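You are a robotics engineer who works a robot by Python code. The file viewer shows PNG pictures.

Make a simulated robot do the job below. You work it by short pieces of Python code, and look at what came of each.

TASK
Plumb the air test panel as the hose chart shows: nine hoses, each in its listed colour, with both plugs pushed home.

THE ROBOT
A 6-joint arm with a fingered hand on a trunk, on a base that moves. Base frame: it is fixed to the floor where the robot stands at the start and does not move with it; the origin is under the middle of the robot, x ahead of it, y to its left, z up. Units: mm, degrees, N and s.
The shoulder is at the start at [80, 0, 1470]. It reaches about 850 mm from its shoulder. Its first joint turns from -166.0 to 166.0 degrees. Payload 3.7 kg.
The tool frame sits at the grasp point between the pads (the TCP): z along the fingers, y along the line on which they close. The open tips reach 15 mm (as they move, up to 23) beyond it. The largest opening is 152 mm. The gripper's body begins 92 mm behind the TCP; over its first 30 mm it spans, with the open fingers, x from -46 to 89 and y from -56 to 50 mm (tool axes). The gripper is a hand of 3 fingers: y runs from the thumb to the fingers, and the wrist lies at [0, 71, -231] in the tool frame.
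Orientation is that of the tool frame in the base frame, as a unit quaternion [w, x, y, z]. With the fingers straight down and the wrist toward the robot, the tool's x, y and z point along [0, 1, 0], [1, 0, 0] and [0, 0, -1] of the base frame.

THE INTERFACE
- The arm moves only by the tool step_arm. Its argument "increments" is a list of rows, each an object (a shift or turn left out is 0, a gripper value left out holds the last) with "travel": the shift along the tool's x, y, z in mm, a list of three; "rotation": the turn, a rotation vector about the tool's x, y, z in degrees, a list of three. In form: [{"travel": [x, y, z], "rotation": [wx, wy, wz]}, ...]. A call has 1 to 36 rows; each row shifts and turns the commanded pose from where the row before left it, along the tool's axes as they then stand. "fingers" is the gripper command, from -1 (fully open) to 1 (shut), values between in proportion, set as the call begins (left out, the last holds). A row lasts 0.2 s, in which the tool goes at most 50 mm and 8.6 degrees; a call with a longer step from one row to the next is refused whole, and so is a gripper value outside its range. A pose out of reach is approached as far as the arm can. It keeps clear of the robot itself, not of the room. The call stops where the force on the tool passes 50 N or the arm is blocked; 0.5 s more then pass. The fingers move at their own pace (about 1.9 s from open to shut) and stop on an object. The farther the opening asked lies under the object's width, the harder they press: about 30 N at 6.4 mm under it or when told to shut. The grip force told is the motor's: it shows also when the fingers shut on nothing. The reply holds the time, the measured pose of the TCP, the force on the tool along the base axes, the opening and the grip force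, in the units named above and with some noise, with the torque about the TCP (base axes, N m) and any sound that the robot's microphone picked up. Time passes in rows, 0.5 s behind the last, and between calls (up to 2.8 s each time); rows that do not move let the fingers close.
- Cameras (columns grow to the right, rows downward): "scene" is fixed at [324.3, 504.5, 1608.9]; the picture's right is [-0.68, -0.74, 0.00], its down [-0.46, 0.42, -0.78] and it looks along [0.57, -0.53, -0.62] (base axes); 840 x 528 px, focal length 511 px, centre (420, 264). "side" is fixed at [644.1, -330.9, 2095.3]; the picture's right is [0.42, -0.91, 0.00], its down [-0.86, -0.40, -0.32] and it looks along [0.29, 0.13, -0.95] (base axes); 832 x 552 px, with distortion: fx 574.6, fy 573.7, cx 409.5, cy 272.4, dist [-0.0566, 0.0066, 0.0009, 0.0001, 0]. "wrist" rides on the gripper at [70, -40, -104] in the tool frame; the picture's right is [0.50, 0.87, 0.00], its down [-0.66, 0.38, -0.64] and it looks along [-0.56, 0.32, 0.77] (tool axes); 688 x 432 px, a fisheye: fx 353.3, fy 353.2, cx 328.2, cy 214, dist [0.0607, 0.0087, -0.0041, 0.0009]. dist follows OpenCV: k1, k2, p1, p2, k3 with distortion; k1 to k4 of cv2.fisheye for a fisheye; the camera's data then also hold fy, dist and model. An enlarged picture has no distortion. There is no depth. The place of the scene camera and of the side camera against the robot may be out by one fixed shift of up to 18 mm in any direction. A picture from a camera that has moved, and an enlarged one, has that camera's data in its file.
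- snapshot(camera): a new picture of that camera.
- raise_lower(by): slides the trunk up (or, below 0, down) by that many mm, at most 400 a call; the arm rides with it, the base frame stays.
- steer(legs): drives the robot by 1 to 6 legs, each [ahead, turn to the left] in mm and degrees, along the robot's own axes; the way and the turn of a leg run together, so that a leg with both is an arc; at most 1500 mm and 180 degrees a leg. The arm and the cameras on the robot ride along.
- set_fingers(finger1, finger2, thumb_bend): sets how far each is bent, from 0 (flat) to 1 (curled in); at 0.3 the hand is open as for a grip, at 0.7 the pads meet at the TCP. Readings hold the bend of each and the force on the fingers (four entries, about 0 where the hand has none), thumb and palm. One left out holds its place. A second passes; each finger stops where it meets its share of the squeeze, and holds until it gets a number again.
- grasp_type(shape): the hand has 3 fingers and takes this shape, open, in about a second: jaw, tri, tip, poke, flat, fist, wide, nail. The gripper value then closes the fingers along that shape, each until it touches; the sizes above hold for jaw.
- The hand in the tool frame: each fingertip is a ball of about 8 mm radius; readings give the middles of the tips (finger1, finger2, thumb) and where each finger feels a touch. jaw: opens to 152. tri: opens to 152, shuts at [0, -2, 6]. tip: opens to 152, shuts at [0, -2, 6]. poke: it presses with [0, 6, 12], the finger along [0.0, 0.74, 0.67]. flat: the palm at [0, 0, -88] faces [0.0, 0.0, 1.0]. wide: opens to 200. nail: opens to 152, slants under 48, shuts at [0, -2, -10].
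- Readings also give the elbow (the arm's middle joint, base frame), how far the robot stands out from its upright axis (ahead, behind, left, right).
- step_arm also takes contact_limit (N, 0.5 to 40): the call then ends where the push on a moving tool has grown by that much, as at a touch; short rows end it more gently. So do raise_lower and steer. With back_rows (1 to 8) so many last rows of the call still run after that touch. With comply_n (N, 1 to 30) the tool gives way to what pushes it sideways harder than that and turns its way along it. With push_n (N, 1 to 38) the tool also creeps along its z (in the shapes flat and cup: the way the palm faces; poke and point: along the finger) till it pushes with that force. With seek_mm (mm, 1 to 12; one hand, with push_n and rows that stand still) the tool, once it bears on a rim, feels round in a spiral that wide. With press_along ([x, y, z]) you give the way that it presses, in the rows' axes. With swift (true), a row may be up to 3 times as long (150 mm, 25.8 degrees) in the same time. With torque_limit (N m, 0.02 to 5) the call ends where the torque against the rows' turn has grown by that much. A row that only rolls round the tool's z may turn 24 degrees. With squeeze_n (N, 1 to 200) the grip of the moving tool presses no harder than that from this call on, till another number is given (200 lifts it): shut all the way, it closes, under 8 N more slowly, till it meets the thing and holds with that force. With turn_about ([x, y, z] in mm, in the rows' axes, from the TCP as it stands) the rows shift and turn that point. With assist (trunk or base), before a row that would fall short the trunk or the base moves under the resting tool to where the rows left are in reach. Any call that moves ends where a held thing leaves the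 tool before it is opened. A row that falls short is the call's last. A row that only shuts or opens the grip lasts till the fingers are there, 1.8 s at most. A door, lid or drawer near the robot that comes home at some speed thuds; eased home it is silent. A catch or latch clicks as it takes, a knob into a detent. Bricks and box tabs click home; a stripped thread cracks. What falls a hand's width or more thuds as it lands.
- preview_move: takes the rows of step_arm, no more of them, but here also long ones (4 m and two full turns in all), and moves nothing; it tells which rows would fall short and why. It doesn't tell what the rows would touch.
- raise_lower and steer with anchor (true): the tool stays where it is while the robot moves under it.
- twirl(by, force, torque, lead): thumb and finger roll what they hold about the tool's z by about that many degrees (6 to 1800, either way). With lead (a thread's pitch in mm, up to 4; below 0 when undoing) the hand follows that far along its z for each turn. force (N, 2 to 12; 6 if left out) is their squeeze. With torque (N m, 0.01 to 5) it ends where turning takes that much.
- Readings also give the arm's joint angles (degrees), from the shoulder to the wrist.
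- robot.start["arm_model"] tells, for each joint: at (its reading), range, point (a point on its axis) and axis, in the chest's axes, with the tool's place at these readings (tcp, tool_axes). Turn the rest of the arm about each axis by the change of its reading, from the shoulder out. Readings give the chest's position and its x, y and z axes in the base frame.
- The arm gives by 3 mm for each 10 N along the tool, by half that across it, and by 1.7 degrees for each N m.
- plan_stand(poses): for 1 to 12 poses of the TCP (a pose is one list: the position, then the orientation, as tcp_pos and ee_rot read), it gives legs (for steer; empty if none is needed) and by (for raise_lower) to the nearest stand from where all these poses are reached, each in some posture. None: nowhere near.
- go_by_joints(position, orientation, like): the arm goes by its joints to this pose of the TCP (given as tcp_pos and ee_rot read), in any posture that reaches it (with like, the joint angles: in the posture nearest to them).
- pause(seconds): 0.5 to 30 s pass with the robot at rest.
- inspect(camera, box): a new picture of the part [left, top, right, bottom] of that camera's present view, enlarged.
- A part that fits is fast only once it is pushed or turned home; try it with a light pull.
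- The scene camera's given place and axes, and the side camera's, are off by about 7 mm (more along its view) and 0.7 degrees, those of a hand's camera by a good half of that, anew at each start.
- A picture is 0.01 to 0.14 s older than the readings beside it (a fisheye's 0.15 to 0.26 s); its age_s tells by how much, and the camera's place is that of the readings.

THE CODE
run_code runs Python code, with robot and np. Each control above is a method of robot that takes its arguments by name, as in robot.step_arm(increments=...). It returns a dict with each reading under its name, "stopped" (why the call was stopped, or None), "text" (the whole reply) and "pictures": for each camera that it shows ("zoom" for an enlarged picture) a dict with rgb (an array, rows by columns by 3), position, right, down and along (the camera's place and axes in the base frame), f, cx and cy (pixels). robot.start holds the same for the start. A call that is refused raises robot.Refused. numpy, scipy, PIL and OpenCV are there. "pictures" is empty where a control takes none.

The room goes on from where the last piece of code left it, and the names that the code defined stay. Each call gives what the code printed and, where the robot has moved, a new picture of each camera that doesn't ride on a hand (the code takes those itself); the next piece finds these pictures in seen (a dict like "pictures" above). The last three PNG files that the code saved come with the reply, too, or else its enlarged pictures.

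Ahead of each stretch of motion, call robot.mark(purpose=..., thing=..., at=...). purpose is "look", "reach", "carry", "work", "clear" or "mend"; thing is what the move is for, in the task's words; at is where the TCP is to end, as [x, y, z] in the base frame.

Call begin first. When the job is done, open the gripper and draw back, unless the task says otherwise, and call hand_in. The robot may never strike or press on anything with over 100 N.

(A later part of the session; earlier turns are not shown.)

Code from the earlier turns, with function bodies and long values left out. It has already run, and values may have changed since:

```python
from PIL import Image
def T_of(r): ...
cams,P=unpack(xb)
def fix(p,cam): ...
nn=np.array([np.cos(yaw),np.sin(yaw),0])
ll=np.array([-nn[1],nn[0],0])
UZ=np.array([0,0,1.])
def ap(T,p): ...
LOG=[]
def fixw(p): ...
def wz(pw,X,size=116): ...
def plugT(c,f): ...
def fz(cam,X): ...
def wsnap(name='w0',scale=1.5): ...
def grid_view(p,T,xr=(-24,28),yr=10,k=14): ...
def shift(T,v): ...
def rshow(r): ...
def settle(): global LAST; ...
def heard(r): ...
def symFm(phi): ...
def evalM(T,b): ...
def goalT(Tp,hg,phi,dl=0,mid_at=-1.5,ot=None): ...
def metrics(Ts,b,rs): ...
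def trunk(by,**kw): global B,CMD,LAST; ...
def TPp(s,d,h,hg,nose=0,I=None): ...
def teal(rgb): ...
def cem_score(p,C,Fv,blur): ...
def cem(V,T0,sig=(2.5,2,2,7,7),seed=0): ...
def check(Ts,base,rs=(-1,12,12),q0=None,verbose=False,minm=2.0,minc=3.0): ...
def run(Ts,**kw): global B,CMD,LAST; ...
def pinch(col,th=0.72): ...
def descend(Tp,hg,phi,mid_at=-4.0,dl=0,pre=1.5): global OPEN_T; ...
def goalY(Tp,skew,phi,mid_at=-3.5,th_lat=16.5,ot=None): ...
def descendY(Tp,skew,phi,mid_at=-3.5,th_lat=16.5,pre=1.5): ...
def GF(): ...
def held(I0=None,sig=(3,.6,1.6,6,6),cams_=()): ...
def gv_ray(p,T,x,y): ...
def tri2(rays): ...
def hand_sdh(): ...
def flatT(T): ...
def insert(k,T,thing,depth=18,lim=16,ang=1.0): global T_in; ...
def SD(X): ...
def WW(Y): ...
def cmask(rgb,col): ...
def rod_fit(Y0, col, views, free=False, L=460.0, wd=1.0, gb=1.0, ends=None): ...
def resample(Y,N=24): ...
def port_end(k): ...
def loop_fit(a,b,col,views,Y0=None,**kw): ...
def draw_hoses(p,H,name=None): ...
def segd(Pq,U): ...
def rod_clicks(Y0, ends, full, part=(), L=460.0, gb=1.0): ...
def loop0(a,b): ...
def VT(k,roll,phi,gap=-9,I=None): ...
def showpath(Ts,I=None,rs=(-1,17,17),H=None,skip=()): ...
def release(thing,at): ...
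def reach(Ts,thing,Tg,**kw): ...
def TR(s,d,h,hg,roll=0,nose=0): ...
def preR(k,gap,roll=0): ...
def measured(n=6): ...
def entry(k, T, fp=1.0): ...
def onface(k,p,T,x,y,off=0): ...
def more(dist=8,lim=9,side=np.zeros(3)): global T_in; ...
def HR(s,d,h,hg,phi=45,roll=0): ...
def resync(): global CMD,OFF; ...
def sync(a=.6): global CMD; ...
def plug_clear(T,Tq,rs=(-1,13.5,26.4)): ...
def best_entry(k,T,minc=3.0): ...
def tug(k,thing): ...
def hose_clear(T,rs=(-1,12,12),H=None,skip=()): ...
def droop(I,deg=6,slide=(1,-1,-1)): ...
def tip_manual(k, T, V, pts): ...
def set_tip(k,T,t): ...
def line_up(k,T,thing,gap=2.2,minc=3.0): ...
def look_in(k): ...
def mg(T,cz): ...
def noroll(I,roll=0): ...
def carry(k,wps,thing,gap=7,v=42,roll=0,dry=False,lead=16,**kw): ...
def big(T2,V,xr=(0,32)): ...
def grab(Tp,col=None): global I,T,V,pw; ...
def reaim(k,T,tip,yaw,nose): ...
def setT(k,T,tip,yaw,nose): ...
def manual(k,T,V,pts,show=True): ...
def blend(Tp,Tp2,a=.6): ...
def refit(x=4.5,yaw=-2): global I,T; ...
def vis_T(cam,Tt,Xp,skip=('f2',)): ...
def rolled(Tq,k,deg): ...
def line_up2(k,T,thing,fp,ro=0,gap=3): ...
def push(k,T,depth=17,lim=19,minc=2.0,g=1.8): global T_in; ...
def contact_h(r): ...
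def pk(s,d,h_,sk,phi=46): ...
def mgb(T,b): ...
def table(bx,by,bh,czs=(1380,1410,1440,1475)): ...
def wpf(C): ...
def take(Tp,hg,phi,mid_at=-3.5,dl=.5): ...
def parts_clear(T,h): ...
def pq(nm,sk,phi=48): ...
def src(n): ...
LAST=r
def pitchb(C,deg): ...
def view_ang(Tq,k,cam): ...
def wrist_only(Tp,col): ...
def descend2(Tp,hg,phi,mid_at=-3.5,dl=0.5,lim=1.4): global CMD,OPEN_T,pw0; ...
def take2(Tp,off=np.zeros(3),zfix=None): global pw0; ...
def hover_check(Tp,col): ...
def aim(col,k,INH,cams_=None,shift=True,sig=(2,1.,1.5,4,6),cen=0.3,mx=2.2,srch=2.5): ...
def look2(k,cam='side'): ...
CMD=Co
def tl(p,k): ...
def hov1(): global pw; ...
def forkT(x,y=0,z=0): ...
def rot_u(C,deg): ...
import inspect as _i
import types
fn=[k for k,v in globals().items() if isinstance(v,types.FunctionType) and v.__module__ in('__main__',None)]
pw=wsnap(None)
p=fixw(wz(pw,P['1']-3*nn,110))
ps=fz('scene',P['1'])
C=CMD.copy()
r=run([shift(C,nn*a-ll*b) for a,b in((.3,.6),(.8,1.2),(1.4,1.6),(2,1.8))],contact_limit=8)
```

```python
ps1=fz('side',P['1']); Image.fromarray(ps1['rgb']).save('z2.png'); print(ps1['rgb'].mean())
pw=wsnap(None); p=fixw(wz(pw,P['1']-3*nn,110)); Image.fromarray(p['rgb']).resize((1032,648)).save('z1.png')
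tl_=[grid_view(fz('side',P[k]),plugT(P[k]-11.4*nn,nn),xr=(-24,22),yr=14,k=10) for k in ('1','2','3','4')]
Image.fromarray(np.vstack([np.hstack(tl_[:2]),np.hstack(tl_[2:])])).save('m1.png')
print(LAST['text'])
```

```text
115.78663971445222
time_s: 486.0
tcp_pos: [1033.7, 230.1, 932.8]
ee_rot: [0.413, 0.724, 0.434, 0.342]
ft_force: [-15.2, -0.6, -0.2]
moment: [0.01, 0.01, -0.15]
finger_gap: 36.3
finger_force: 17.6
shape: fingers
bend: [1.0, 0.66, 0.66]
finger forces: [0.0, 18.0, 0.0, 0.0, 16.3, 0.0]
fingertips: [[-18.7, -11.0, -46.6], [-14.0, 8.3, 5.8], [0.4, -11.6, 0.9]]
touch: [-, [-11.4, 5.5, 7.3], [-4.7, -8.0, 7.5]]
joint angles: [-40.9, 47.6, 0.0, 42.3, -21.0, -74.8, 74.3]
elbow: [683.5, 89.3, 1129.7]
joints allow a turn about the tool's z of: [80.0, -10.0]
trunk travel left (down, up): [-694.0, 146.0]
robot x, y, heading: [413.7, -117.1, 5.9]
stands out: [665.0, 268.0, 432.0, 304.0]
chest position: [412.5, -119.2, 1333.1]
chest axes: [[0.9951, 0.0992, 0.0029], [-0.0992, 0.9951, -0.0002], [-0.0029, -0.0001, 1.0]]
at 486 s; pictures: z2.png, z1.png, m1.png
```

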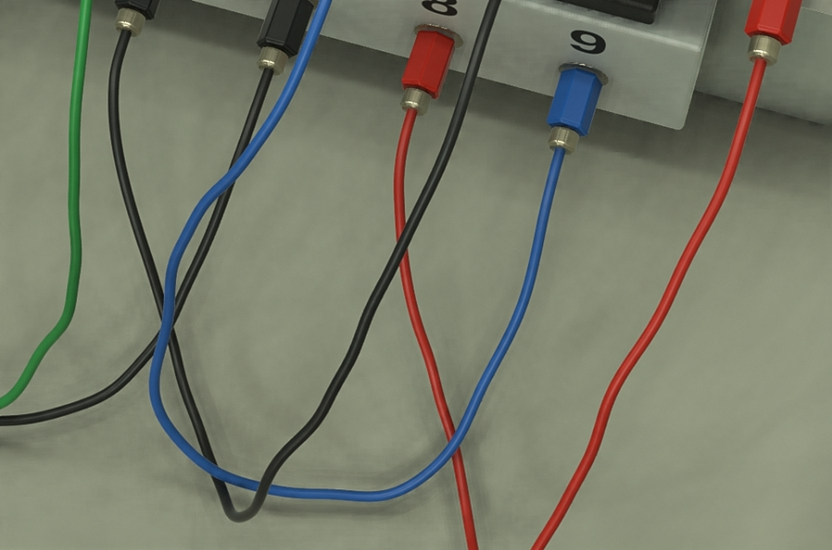

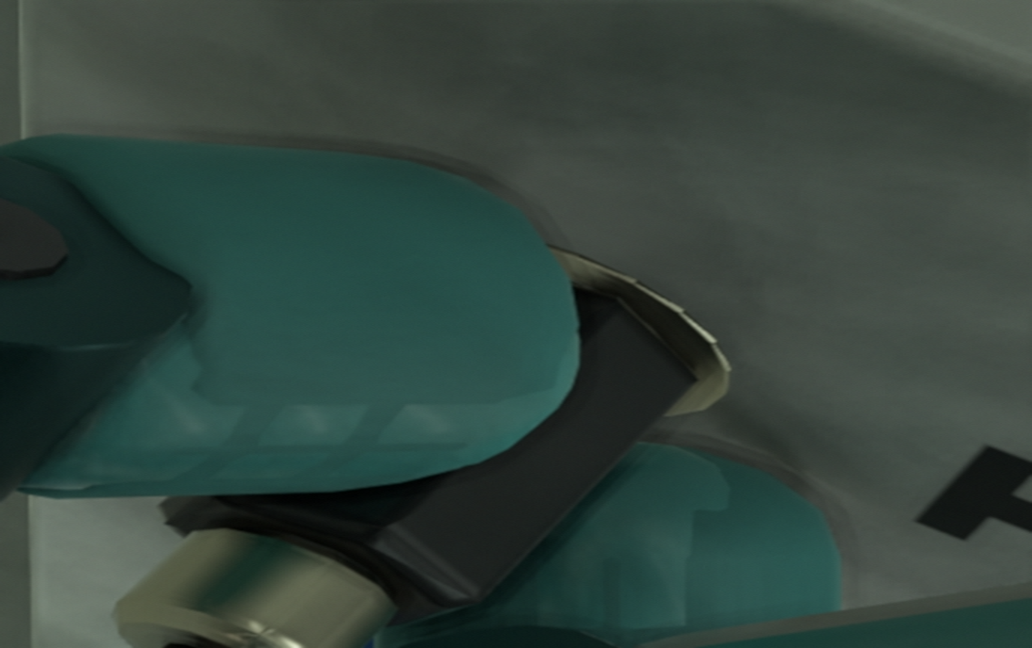

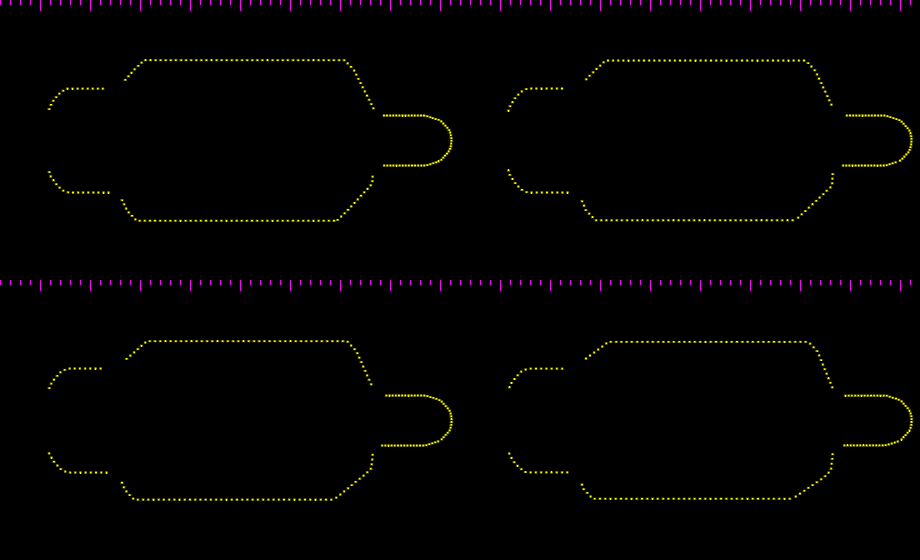

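```python
ps=fix(robot.start['pictures']['side'],'side')
ps1=fz('side',P['1']); Image.fromarray(ps1['rgb']).save('z2.png')
tl_=[grid_view(fz('side',P[k]),plugT(P[k]-11.4*nn,nn),xr=(-24,22),yr=14,k=10) for k in ('1','2','3','4')]
Image.fromarray(np.vstack([np.hstack(tl_[:2]),np.hstack(tl_[2:])])).save('m1.png')
```

```text
at 486 s; pictures: z2.png, m1.png
```

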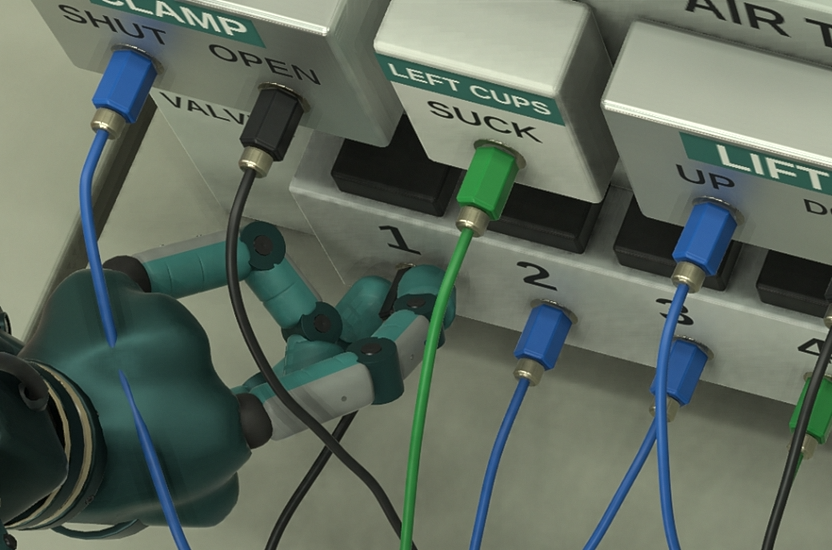

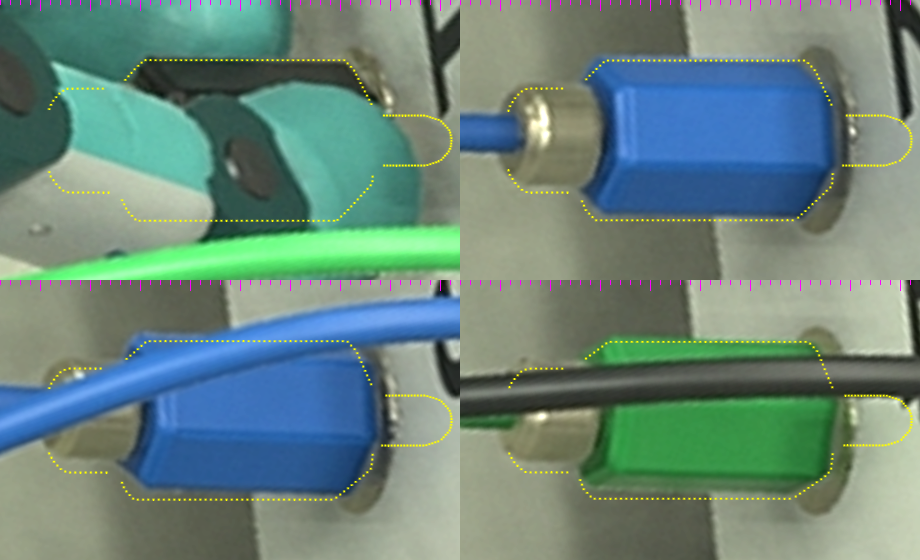

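```python
robot.mark(purpose='work',thing='light pull on the black plug in valve 1',at=[float(a) for a in (T_of(LAST)[:3,3]-nn*2)])
C=CMD.copy(); T_in=T_of(LAST)
r=run([shift(C,-nn*10.5*a+ll*2.6*min(1,a*1.5)) for a in(.25,.5,.75,1,1,1)]); rshow(r); resync()
print('moved',((T_of(r)[:3,3]-T_in[:3,3])@np.array([nn,ll,UZ]).T).round(1),np.round(np.array(r['mean force'])@np.array([nn,ll,UZ]).T,1))
hov1()
```

```text
stop:  | F(n,l,z) [-0.06  0.31  0.8 ] | grip 15.4 15.0 | tips [[-14.0, 8.3, 5.8], [0.4, -11.6, 0.9]] | ['mean force: [-0.11, 0.72, 0.75]', 'touch: [-, [-12.2, 4.1, 5.7], [-4.6, -8.3, 7.1]]']
offset [2.6 0.2 0.3] [-0.2 -0.2  0. ]
moved [-1.6 -2.   0.8] [-0.   0.7  0.8]
read [[-0.6, -16.4, 4.2], [-3.2, 8.1, 8.7]]
cam [[-0.4, -15.9, 7.6], [-3.0, 8.6, 12.1]]
cmd [[-3.2, -16.3, 3.7], [-5.8, 8.2, 8.3]]
port off [5.68 3.1 ]
at 487 s; pictures: scene, side, w0.png, m1.png
```

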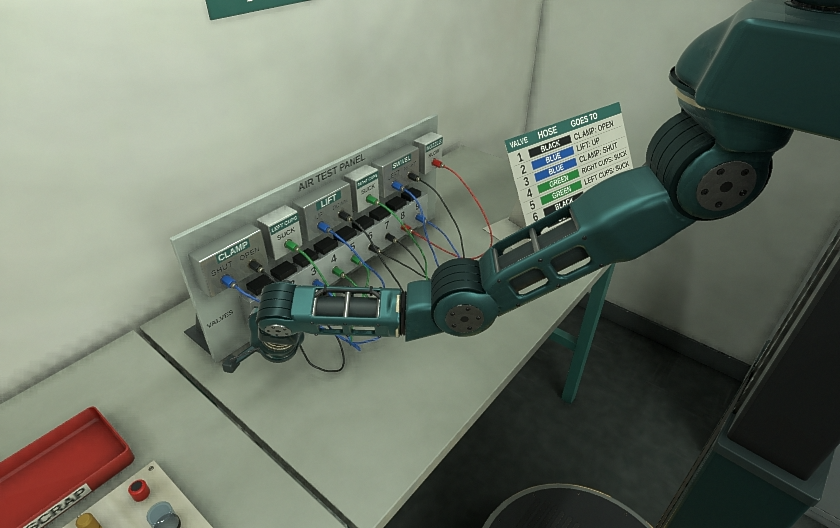

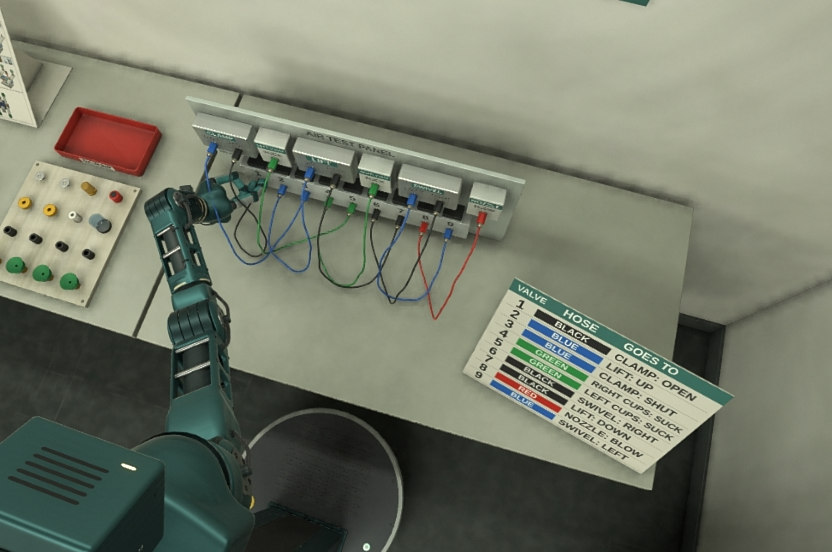

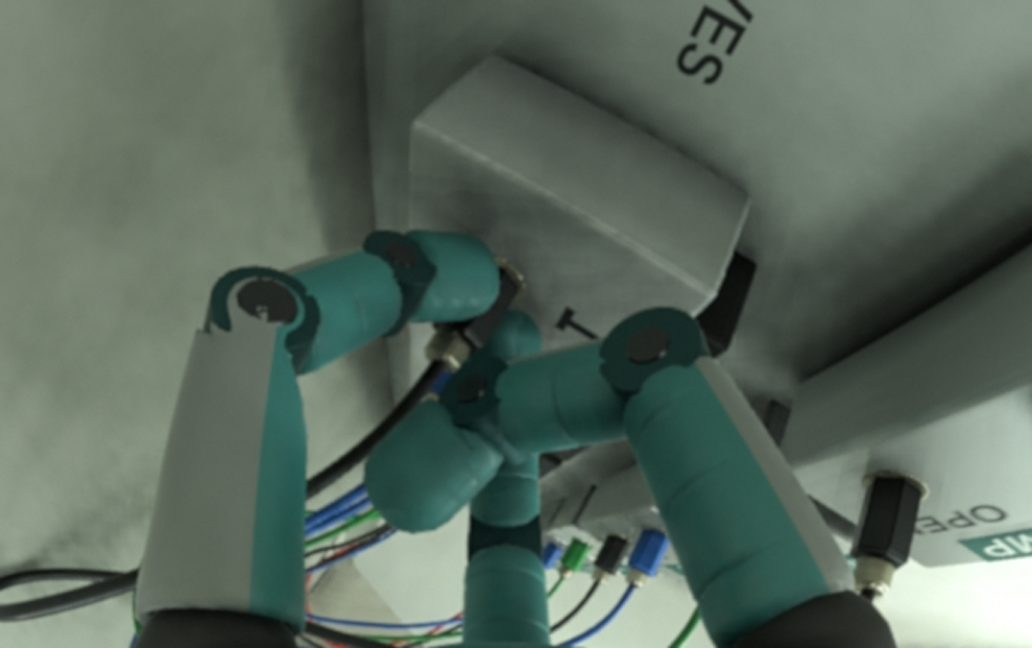

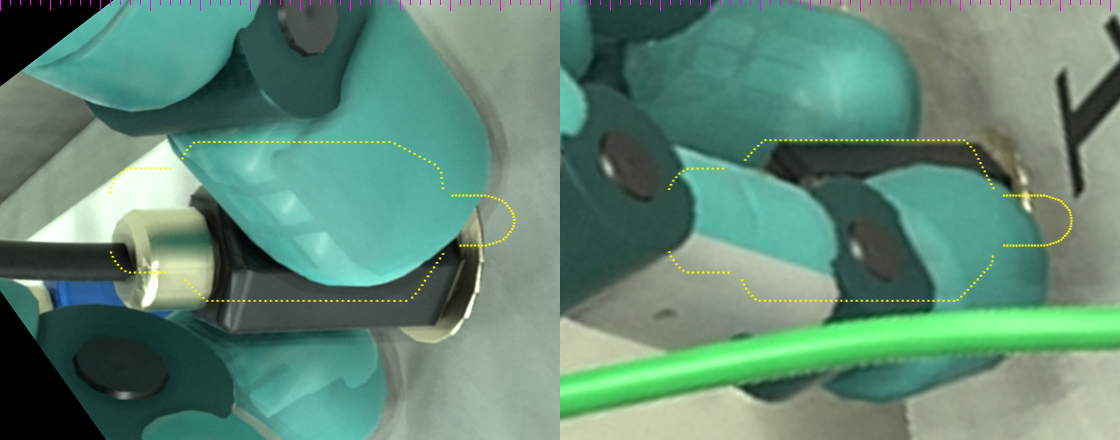

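```python
T_al=T_of(LAST); C=CMD.copy()
robot.mark(purpose='mend',thing='light pull; if free, draw the black plug clear of valve 1',at=[float(a) for a in (T_al[:3,3]-nn*11.5)])
r=run([shift(C,-nn*a) for a in(.8,1.6,2.4,3.2,4,5,6.3,7.8,9.3,10.5,11.3)],contact_limit=2.8); rshow(r); settle(); resync()
print('moved',((T_of(LAST)[:3,3]-T_al[:3,3])@np.array([nn,ll,UZ]).T).round(1),np.round(np.array(LAST['mean force'])@np.array([nn,ll,UZ]).T,1))
hov1()
```

```text
STOPPED stopped in row 3: the force on the tool changed by as much as was asked; the commanded pose now lies on the row's line, as far along as the tool got
stop: stopped in row 3: the force on the tool changed by as much a | F(n,l,z) [2.23 0.8  0.4 ] | grip 14.6 14.8 | tips [[-13.2, 8.1, 6.9], [0.4, -11.6, 0.9]] | ['touch: [-, [-12.0, 3.8, 6.6], [-5.4, -8.4, 6.6]]']
offset [ 1.4  1.  -0.3] [0. 0. 0.]
moved [ 0.8  0.9 -0.5] [2.3 1.1 0.6]
read [[1.5, -14.8, 4.3], [-2.4, 9.1, 9.0]]
cam [[-1.0, -15.1, 4.5], [-4.9, 8.8, 9.2]]
cmd [[0.1, -15.8, 3.8], [-3.7, 8.1, 8.5]]
port off [2.78 3.34]
at 489 s; pictures: scene, side, w0.png, m1.png
```

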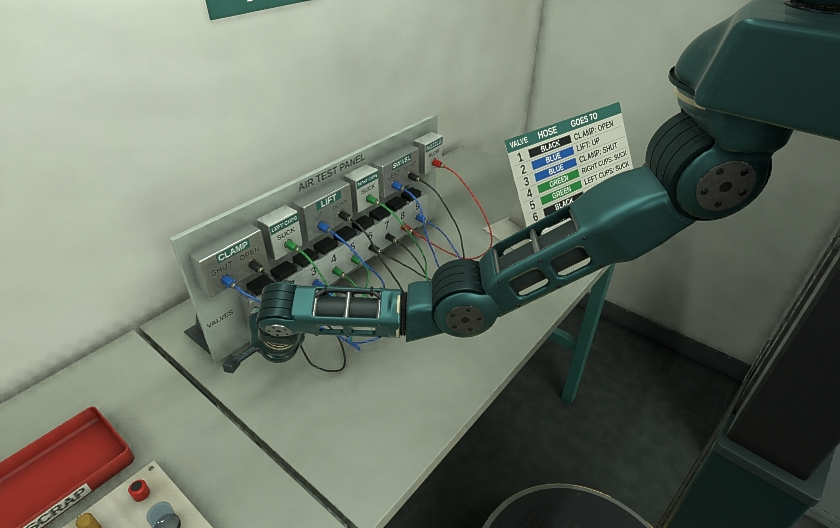

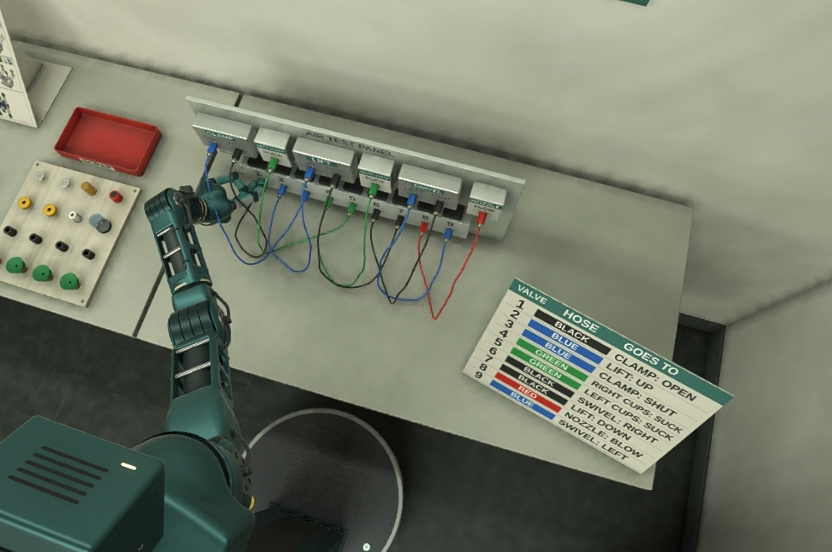

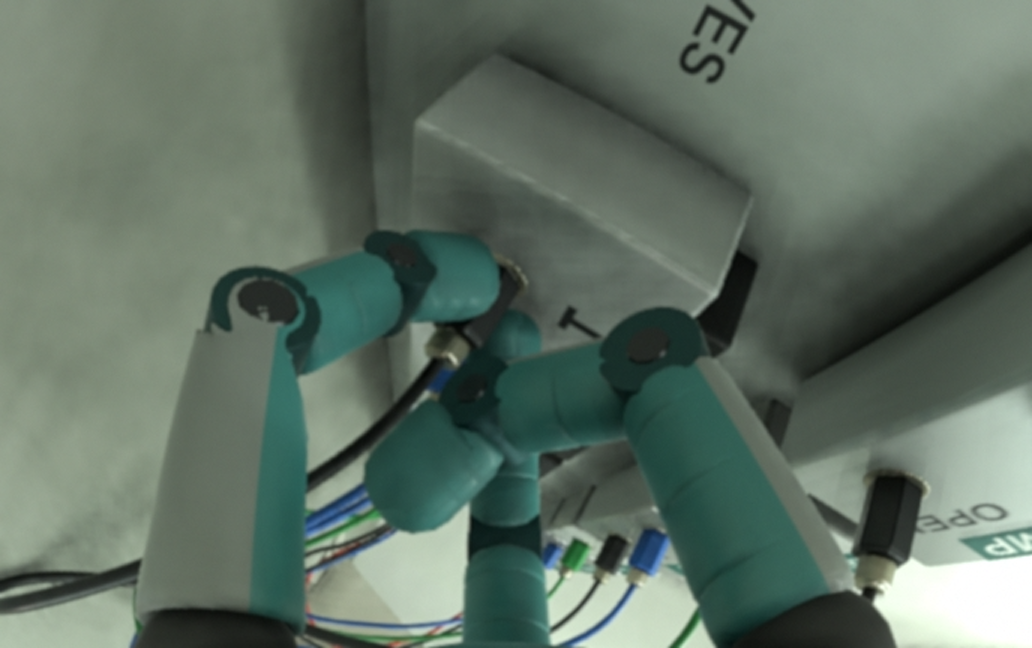

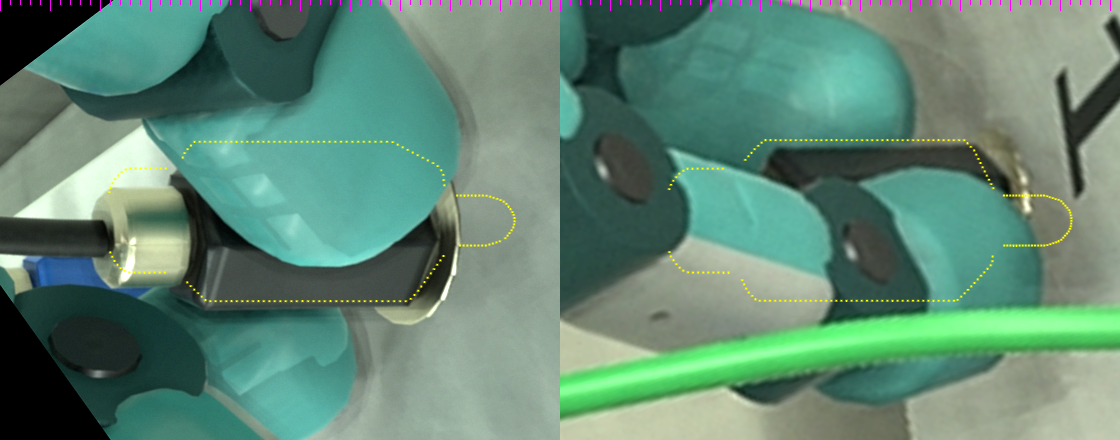

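```python
for i,r in enumerate(LOG):
    if heard(r):
        out=[]
        for j in (0,1,2):
            q=LOG[i+j]; out.append((round(q['time_s'],1),round(float(np.array(q.get('mean force',q['ft_force']))@nn),1),round(float((np.array(q['tcp_pos'])-np.array(r['tcp_pos']))@nn),1),q['bend'][2]))
        print(i,out)
```

```text
8 [(30.1, -11.5, 0.0, 0.69), (31.4, 6.7, -0.8, 0.69), (32.7, 1.7, -6.2, 0.58)]
18 [(50.7, -15.1, 0.0, 0.68), (51.8, 4.0, -0.8, 0.68), (53.1, 0.9, -3.6, 0.58)]
58 [(113.7, -10.3, 0.0, 0.7), (114.7, 4.1, -1.5, 0.7), (116.0, 1.4, -3.6, 0.4)]
65 [(130.3, -10.7, 0.0, 0.68), (131.4, 5.8, -1.6, 0.68), (132.7, 1.4, -5.0, 0.58)]
75 [(147.9, -11.2, 0.0, 0.7), (149.0, 4.3, -1.4, 0.7), (150.3, 2.3, -3.7, 0.4)]
84 [(165.2, -10.0, 0.0, 0.69), (166.3, 4.3, -0.6, 0.69), (167.6, 1.1, -4.3, 0.58)]
93 [(181.7, -17.8, 0.0, 0.68), (182.8, 4.5, -1.0, 0.68), (184.1, 1.3, -5.2, 0.4)]
110 [(211.5, -12.3, 0.0, 0.68), (212.6, 3.7, -0.7, 0.68), (213.9, 1.2, -5.1, 0.4)]
118 [(227.5, -13.0, 0.0, 0.69), (228.6, 4.4, 0.6, 0.69), (229.7, 1.6, -3.8, 0.4)]
127 [(246.2, -17.1, 0.0, 0.69), (247.3, 4.7, -2.0, 0.69), (248.7, 1.5, -6.6, 0.4)]
144 [(273.8, -12.1, 0.0, 0.69), (274.8, 2.4, 0.1, 0.69), (275.9, 1.1, -3.3, 0.4)]
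163 [(304.8, -20.6, 0.0, 0.77), (306.0, 5.6, 0.8, 0.78), (307.4, 1.1, -3.2, 0.35)]
172 [(325.1, -8.9, 0.0, 0.68), (326.2, 2.9, -0.5, 0.68), (327.3, 0.8, -3.0, 0.58)]
180 [(343.4, -10.9, 0.0, 0.69), (344.7, 2.6, -2.2, 0.69), (346.1, 0.5, -3.0, 0.58)]
190 [(364.5, -10.8, 0.0, 0.68), (365.6, 4.7, -1.3, 0.68), (366.9, 1.4, -5.3, 0.58)]
201 [(388.0, -9.3, 0.0, 0.68), (389.6, 3.7, 2.1, 0.68), (390.9, 0.8, -1.2, 0.58)]
209 [(407.2, -11.4, 0.0, 0.68), (408.8, 4.5, -0.0, 0.68), (410.1, 1.2, -4.6, 0.58)]
221 [(435.0, -10.8, 0.0, 0.69), (436.6, 3.2, -1.7, 0.69), (437.9, 0.9, -4.8, 0.58)]
at 489 s; pictures: none, as the robot has not moved
```

```python
C=CMD.copy()
r=run([shift(C,-nn*a) for a in(1,1.8,2.6,3.4,4.2,5,5.8,6.6,7.6,8.8,10,11,12)],contact_limit=3.2); rshow(r); settle(); resync()
print('moved',((T_of(LAST)[:3,3]-T_al[:3,3])@np.array([nn,ll,UZ]).T).round(1),np.round(np.array(LAST['mean force'])@np.array([nn,ll,UZ]).T,1))
hov1()
```

```text
STOPPED stopped in row 6: the force on the tool changed by as much as was asked; the commanded pose now lies on the row's line, as far along as the tool got
stop: stopped in row 6: the force on the tool changed by as much a | F(n,l,z) [1.41 1.42 0.5 ] | grip 13.9 15.0 | tips [[-13.2, 8.1, 6.9], [0.4, -11.6, 0.9]] | ['touch: [-, [-12.4, 3.9, 6.1], [-5.1, -8.4, 7.3]]']
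offset [ 0.   0.1 -0.2] [ 0.1 -0.1 -0. ]
moved [ 0.4  0.6 -0.9] [2.8 1.1 0.2]
read [[1.0, -14.8, 3.7], [-2.8, 9.1, 8.5]]
cam [[-1.6, -15.1, 4.0], [-5.5, 8.8, 8.7]]
cmd [[1.0, -15.0, 3.8], [-2.9, 8.9, 8.5]]
port off [2.23 3.  ]
at 491 s; pictures: scene, side, w0.png, m1.png
```

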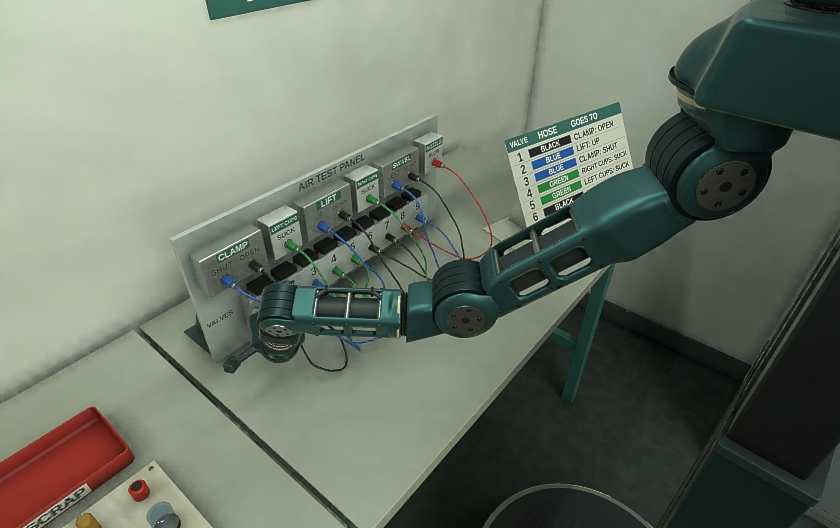

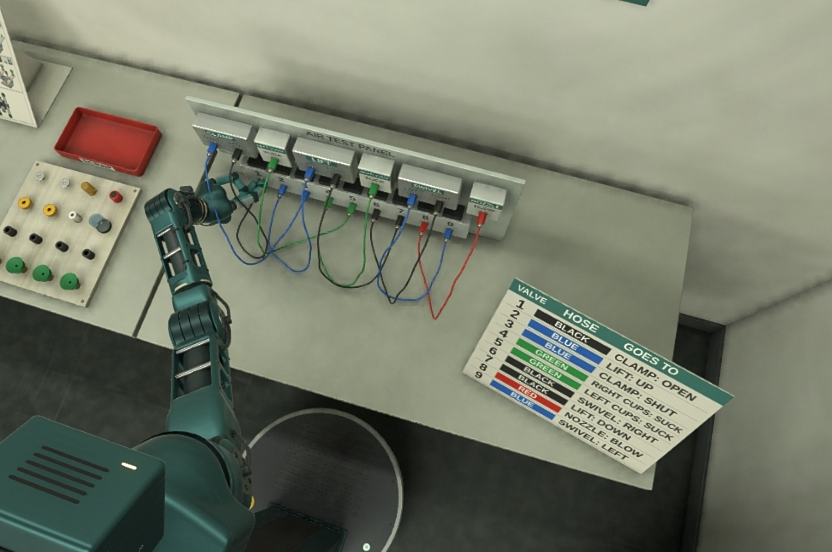

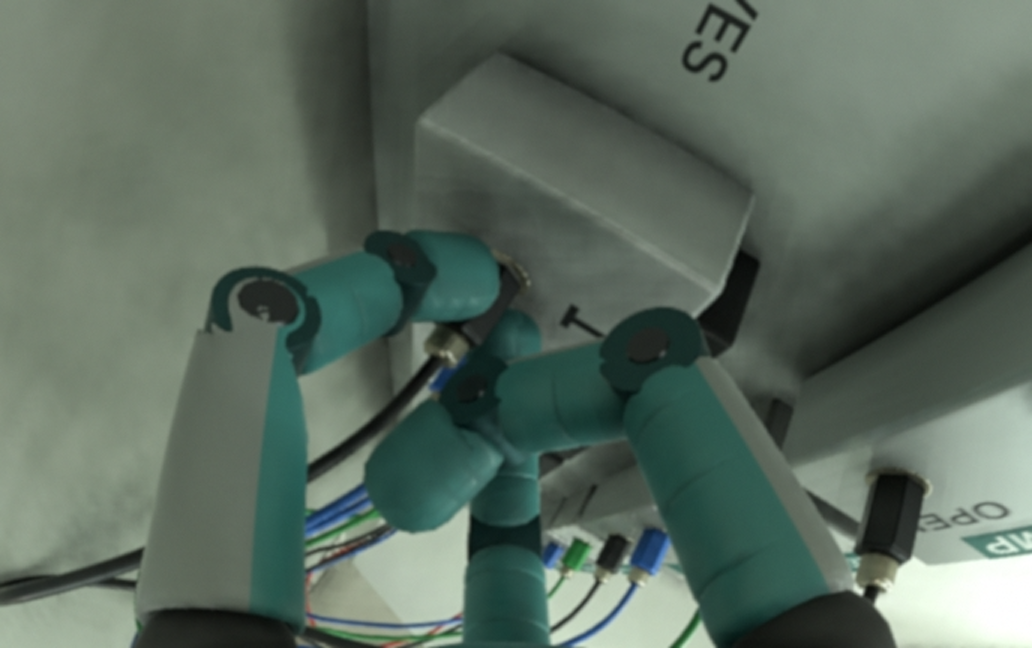

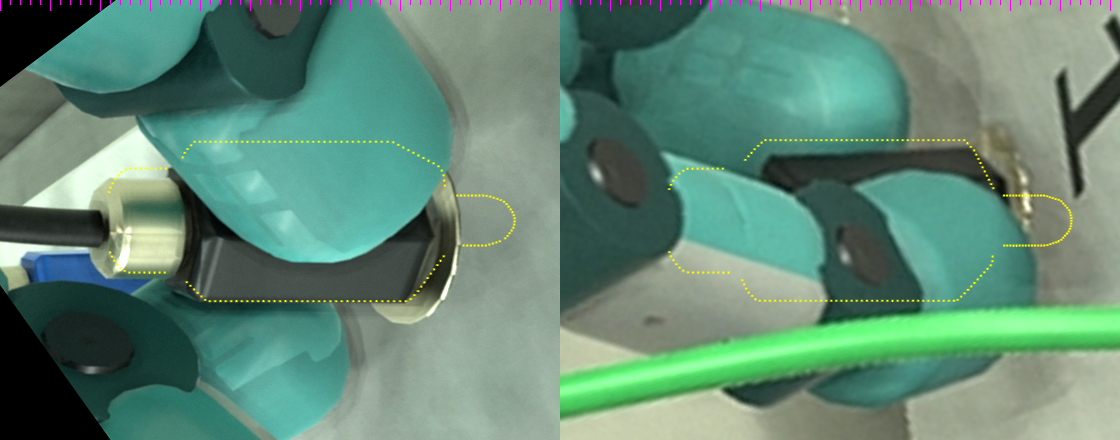

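```python
C=CMD.copy()
r=run([shift(C,-nn*a+ll*min(1.6,a*.8)) for a in(1,2,3,4,5,6,7,8,9,10,11,12,13)],contact_limit=6); rshow(r); settle(); resync()
print('moved',((T_of(LAST)[:3,3]-T_al[:3,3])@np.array([nn,ll,UZ]).T).round(1),np.round(np.array(LAST['mean force'])@np.array([nn,ll,UZ]).T,1))
hov1()
```

```text
STOPPED stopped in row 9: the force on the tool changed by as much as was asked; the commanded pose now lies on the row's line, as far along as the tool got
stop: stopped in row 9: the force on the tool changed by as much a | F(n,l,z) [ 2.2  1.3 -0.1] | grip 13.2 15.1 | tips [[-12.6, 7.9, 6.1], [0.0, -11.7, 1.9]] | ['touch: [-, [-10.2, 3.7, 7.2], [-4.4, -8.9, 9.6]]']
offset [ 0.1  0.1 -0.2] [ 0.  -0.  -0.1]
moved [-3.8  1.6 -0.7] [ 1.7 -0.2  0. ]
read [[-3.5, -13.7, 5.4], [-6.4, 9.6, 8.5]]
cam [[-2.8, -14.8, 6.8], [-5.6, 8.6, 9.7]]
cmd [[-3.6, -13.9, 5.5], [-6.6, 9.4, 8.5]]
port off [2.41 3.38]
at 494 s; pictures: scene, side, w0.png, m1.png
```

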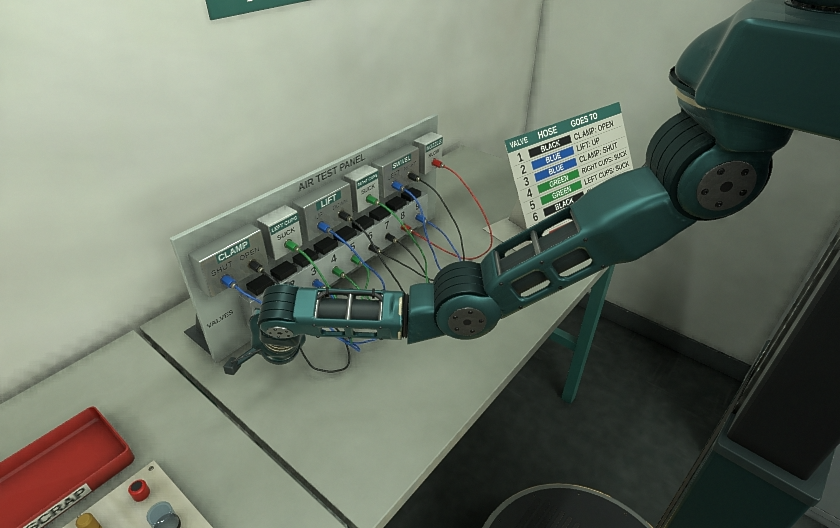

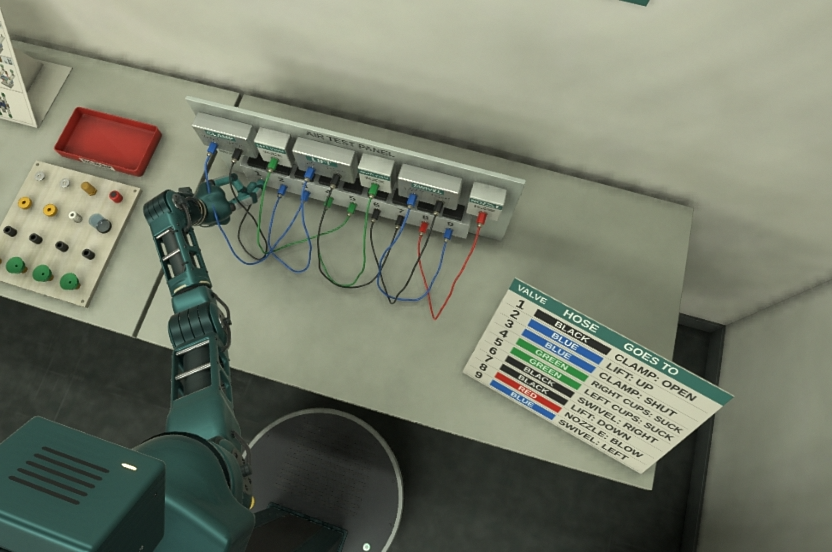

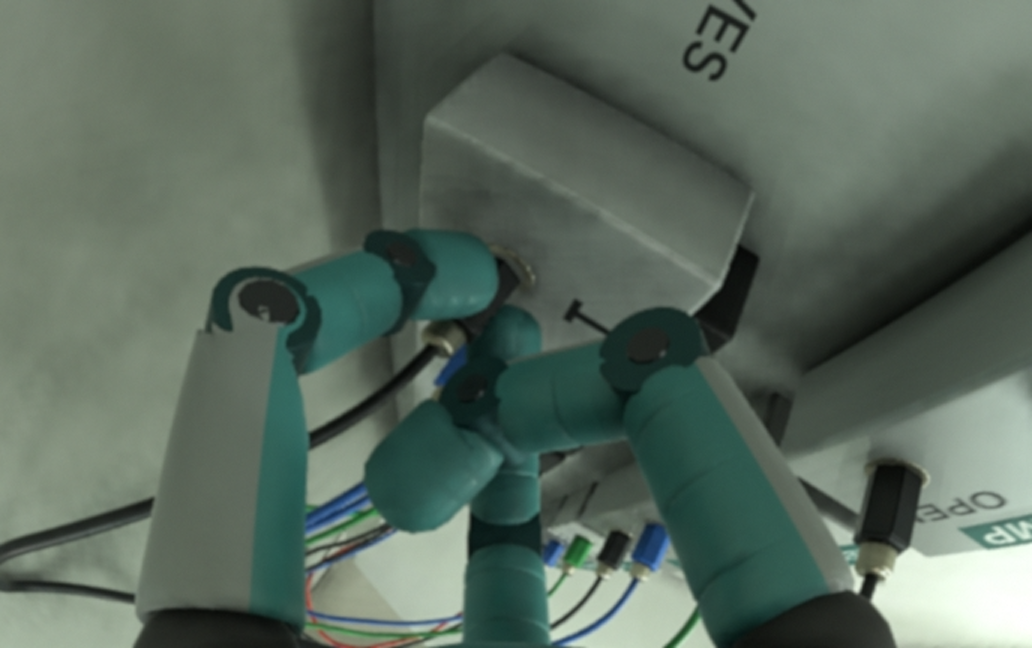

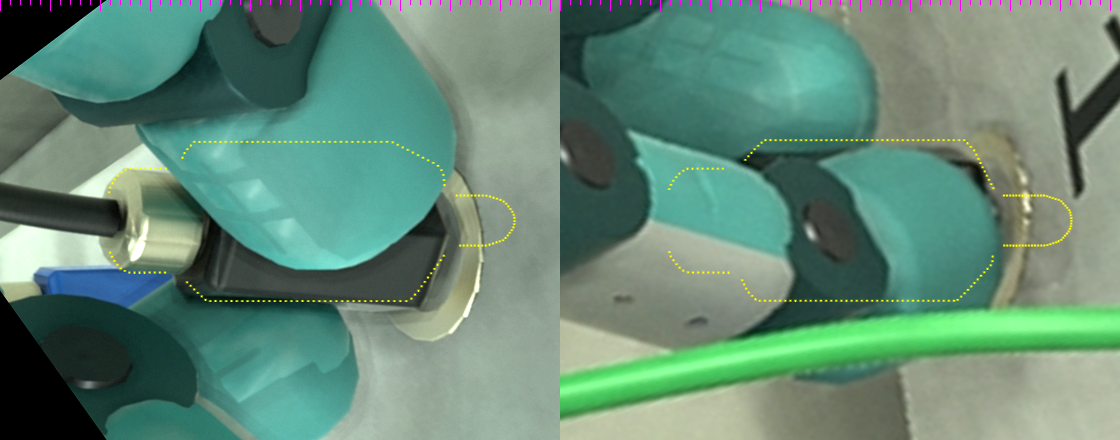

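```python
def pinfo(r,k=None,out=0):
    T=T_of(r); R=T[:3,:3]
    if k is None: k=min(P,key=lambda q:np.linalg.norm(P[q]-11.4*nn-T[:3,3]))
    y=R[:,1]-nn*(R[:,1]@nn); y/=np.linalg.norm(y); z=np.cross(nn,y)
    if z@R[:,2]>0: z=-z
    A=np.array([nn,y,z]); c=P[k]-(11.4+out)*nn
    tp=(ap(T,np.array(r['fingertips'][1:]))-c)@A.T
    tc=[((ap(T,np.array(t))-c)@A.T).round(1).tolist() if t is not None and not isinstance(t,str) else None for t in r['touch'][1:]]
    return k,tp.round(1).tolist(),tc,round(np.degrees(np.arccos(R[:,2]@nn)),0),r['bend'][1:],r['finger forces'][1],r['finger forces'][4]
print(LAST['touch'])
for r in LOG:
    if heard(r): print(pinfo(r))
print()
for r in LOG[-20:]: print(r['time_s'],pinfo(r,'1',1.5))
print(pinfo(LAST,'1',2.5))
```

```text
[None, [-11.2, 3.5, 6.6], [-5.3, -8.9, 8.7]]
('1', [[-0.6, 12.1, 2.5], [-0.2, -5.8, 10.3]], [[0.7, 7.2, -0.0], [2.8, -4.7, 3.8]], np.float64(50.0), [0.68, 0.69], 19.9, 22.8)
('OPEN', [[-5.3, 13.5, 3.6], [-5.5, -4.8, 11.9]], [[-5.5, 9.1, 1.0], [-5.2, -3.0, 4.4]], np.float64(53.0), [0.68, 0.68], 20.5, 19.4)
('5', [[-2.4, 13.0, -1.8], [-4.4, -4.0, 12.5]], [[-3.1, 8.1, -1.3], [-2.7, -4.4, 3.8]], np.float64(45.0), [0.65, 0.7], 16.7, 22.0)
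('LCUP', [[-1.3, 14.8, 4.5], [-1.6, -4.2, 13.0]], [[-1.4, 9.3, 1.3], [-0.8, -3.4, 5.3]], np.float64(53.0), [0.68, 0.68], 18.7, 20.0)
('2', [[-5.9, 8.9, -3.4], [-1.7, -7.9, 11.2]], [[-5.2, 7.9, 1.3], [-1.1, -5.0, 7.2]], np.float64(52.0), [0.64, 0.7], 17.4, 24.3)
('3', [[-3.1, 11.2, 3.6], [-3.0, -7.5, 10.6]], [[-2.3, 7.2, 1.4], [-1.5, -5.7, 3.4]], np.float64(55.0), [0.68, 0.69], 21.1, 21.7)
('4', [[-0.7, 12.8, 5.0], [-0.9, -6.5, 11.7]], [[0.2, 6.9, 1.5], [1.0, -5.0, 4.3]], np.float64(50.0), [0.69, 0.68], 20.7, 20.3)
('RCUP', [[0.7, 13.8, 3.7], [-0.4, -5.7, 12.8]], [[1.3, 6.9, 0.8], [2.6, -4.9, 3.9]], np.float64(48.0), [0.68, 0.68], 19.9, 18.7)
('SHUT', [[-3.0, 13.7, 1.2], [-4.4, -4.9, 10.5]], [[-2.3, 7.2, 0.4], [-2.5, -3.6, 3.1]], np.float64(54.0), [0.68, 0.69], 18.8, 19.4)
('UP', [[-1.4, 13.0, 3.7], [-3.0, -6.3, 12.0]], [[-1.1, 7.9, 2.7], [-0.5, -5.5, 2.2]], np.float64(57.0), [0.68, 0.69], 19.0, 18.7)
('6', [[-0.3, 10.1, 3.0], [-1.7, -6.9, 12.8]], [[-0.1, 5.6, 1.2], [0.7, -6.2, 3.8]], np.float64(49.0), [0.67, 0.69], 17.6, 21.9)
('8', [[-6.1, 11.1, 1.9], [-1.4, -6.7, 10.4]], [[-5.4, 5.9, -0.6], [0.3, -6.4, 3.8]], np.float64(53.0), [0.66, 0.77], 20.2, 23.4)
('BLOW', [[-1.5, 13.7, 4.1], [-1.4, -6.4, 11.2]], [[-0.2, 7.3, -0.1], [-0.2, -5.1, 3.5]], np.float64(51.0), [0.69, 0.68], 19.1, 19.4)
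('9', [[-1.9, 10.4, 2.8], [-1.0, -8.3, 9.1]], [[-0.2, 5.1, -0.1], [0.9, -7.5, 2.6]], np.float64(51.0), [0.69, 0.69], 21.3, 18.6)
('7', [[-3.1, 10.7, 2.9], [-2.6, -8.5, 10.3]], [[-1.0, 4.8, 0.8], [-1.2, -6.3, 3.9]], np.float64(53.0), [0.69, 0.68], 20.9, 21.8)
('DOWN', [[-2.4, 12.9, 4.1], [-1.4, -7.1, 12.8]], [[-1.1, 6.6, 2.2], [0.9, -4.6, 5.5]], np.float64(49.0), [0.68, 0.68], 19.9, 19.9)
('LEFT', [[-2.8, 13.2, 2.4], [-3.1, -6.3, 8.7]], [[-3.0, 7.2, -0.5], [-2.1, -3.6, 3.1]], np.float64(51.0), [0.69, 0.68], 19.3, 19.6)
('RIGHT', [[-2.5, 10.7, 2.1], [-1.9, -7.7, 10.2]], [[-0.8, 6.3, -0.7], [0.4, -6.2, 2.4]], np.float64(50.0), [0.68, 0.69], 20.8, 18.8)

462.6 ('1', [[-0.7, 14.0, -5.7], [-9.7, -18.7, 6.3]], [[-0.6, 8.5, -1.7], None], np.float64(36.0), [0.67, 0.57], 0.4, 0.0)
464.4 ('1', [[-7.1, 11.9, -7.8], [-9.9, -6.1, 7.9]], [[-7.4, 10.0, -3.0], [-8.0, -0.3, 6.9]], np.float64(37.0), [0.65, 0.69], 14.1, 20.9)
466.0 ('1', [[-6.2, 6.3, -12.5], [-9.1, -5.0, 6.4]], [[-6.4, 4.5, -7.1], [-6.2, -0.5, 4.1]], np.float64(36.0), [0.64, 0.7], 13.7, 17.5)
467.8 ('1', [[-2.6, 6.9, -11.2], [-12.6, -28.8, 4.0]], [[-2.3, 5.4, -5.0], None], np.float64(36.0), [0.65, 0.57], 3.0, 0.0)
Traceback (most recent call last):
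  File "code356", line 14, in <module>
    for r in LOG[-20:]: print(r['time_s'],pinfo(r,'1',1.5))
                                          ~~~~~^^^^^^^^^^^
  File "code356", line 8, in pinfo
    tc=[((ap(T,np.array(t))-c)@A.T).round(1).tolist() if t is not None and not isinstance(t,str) else None for t in r['touch'][1:]]
                                                                                                                    ~^^^^^^^^^
KeyError: 'touch'
at 494 s; pictures: none, as the robot has not moved
```

```python
for r in LOG[-14:]:
    if 'touch' in r: print(r['time_s'],pinfo(r,'1',1.0))
print(pinfo(LAST,'1',2.5))
pw=wsnap(None); p=fixw(wz(pw,P['1']-10*nn,130)); Image.fromarray(p['rgb']).resize((1032,648)).save('z1.png')
ps1=fz('side',P['1']); a=ps1['rgb']; Image.fromarray(a[196:356,300:540]).resize((960,640),Image.BICUBIC).save('z2.png')
```

```text
475.2 ('1', [[-25.8, 7.3, -5.1], [-30.4, -1.7, 10.4]], [[-21.2, 5.5, -1.0], [-20.9, 2.9, 7.9]], np.float64(38.0), [0.69, 0.81], 4.5, 1.7)
480.6 ('1', [[-2.8, 13.1, -2.8], [-10.0, -19.2, 12.1]], [[-3.1, 8.2, -0.5], None], np.float64(36.0), [0.65, 0.58], 1.9, 0.0)
481.8 ('1', [[-2.9, 15.3, -2.4], [-11.1, -18.7, 12.6]], [[-2.7, 8.4, 0.1], None], np.float64(36.0), [0.66, 0.58], 1.3, 0.0)
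483.0 ('1', [[-3.3, 13.3, -2.2], [-7.3, -7.5, 12.3]], [[-3.5, 8.4, 0.8], [-6.6, -3.4, 8.2]], np.float64(36.0), [0.66, 0.66], 15.0, 15.1)
484.9 ('1', [[1.5, 14.0, -2.0], [-2.4, -6.2, 13.1]], [[0.8, 9.4, -0.6], [1.2, -4.0, 5.4]], np.float64(36.0), [0.65, 0.66], 15.8, 15.3)
486.0 ('1', [[0.4, 13.9, -2.1], [-2.1, -6.1, 12.7]], [[2.1, 10.4, -0.7], [1.6, -3.6, 4.8]], np.float64(37.0), [0.66, 0.66], 18.0, 16.3)
487.4 ('1', [[-1.1, 15.3, -3.7], [-3.7, -4.7, 11.1]], [[-1.5, 11.1, -2.1], [-0.2, -2.3, 3.6]], np.float64(36.0), [0.66, 0.66], 15.4, 15.0)
488.4 ('1', [[-0.3, 14.6, -3.8], [-4.2, -4.8, 10.9]], [[-1.3, 10.4, -2.6], [-1.6, -2.3, 3.0]], np.float64(36.0), [0.66, 0.66], 14.6, 14.8)
490.5 ('1', [[0.5, 13.9, -3.4], [-3.3, -5.5, 11.3]], [[-1.0, 10.0, -2.3], [0.0, -3.2, 3.2]], np.float64(36.0), [0.66, 0.66], 13.9, 15.0)
493.4 ('1', [[-4.1, 13.6, -1.4], [-7.0, -6.0, 11.5]], [[-3.2, 9.0, 0.1], [-2.1, -4.6, 3.7]], np.float64(36.0), [0.66, 0.66], 13.2, 15.1)
('1', [[-2.5, 13.4, -1.4], [-5.4, -6.2, 11.5]], [[-2.7, 8.9, -0.5], [-1.7, -4.4, 3.5]], np.float64(36.0), [0.66, 0.66], 13.9, 14.1)
at 494 s; pictures: z1.png, z2.png
```

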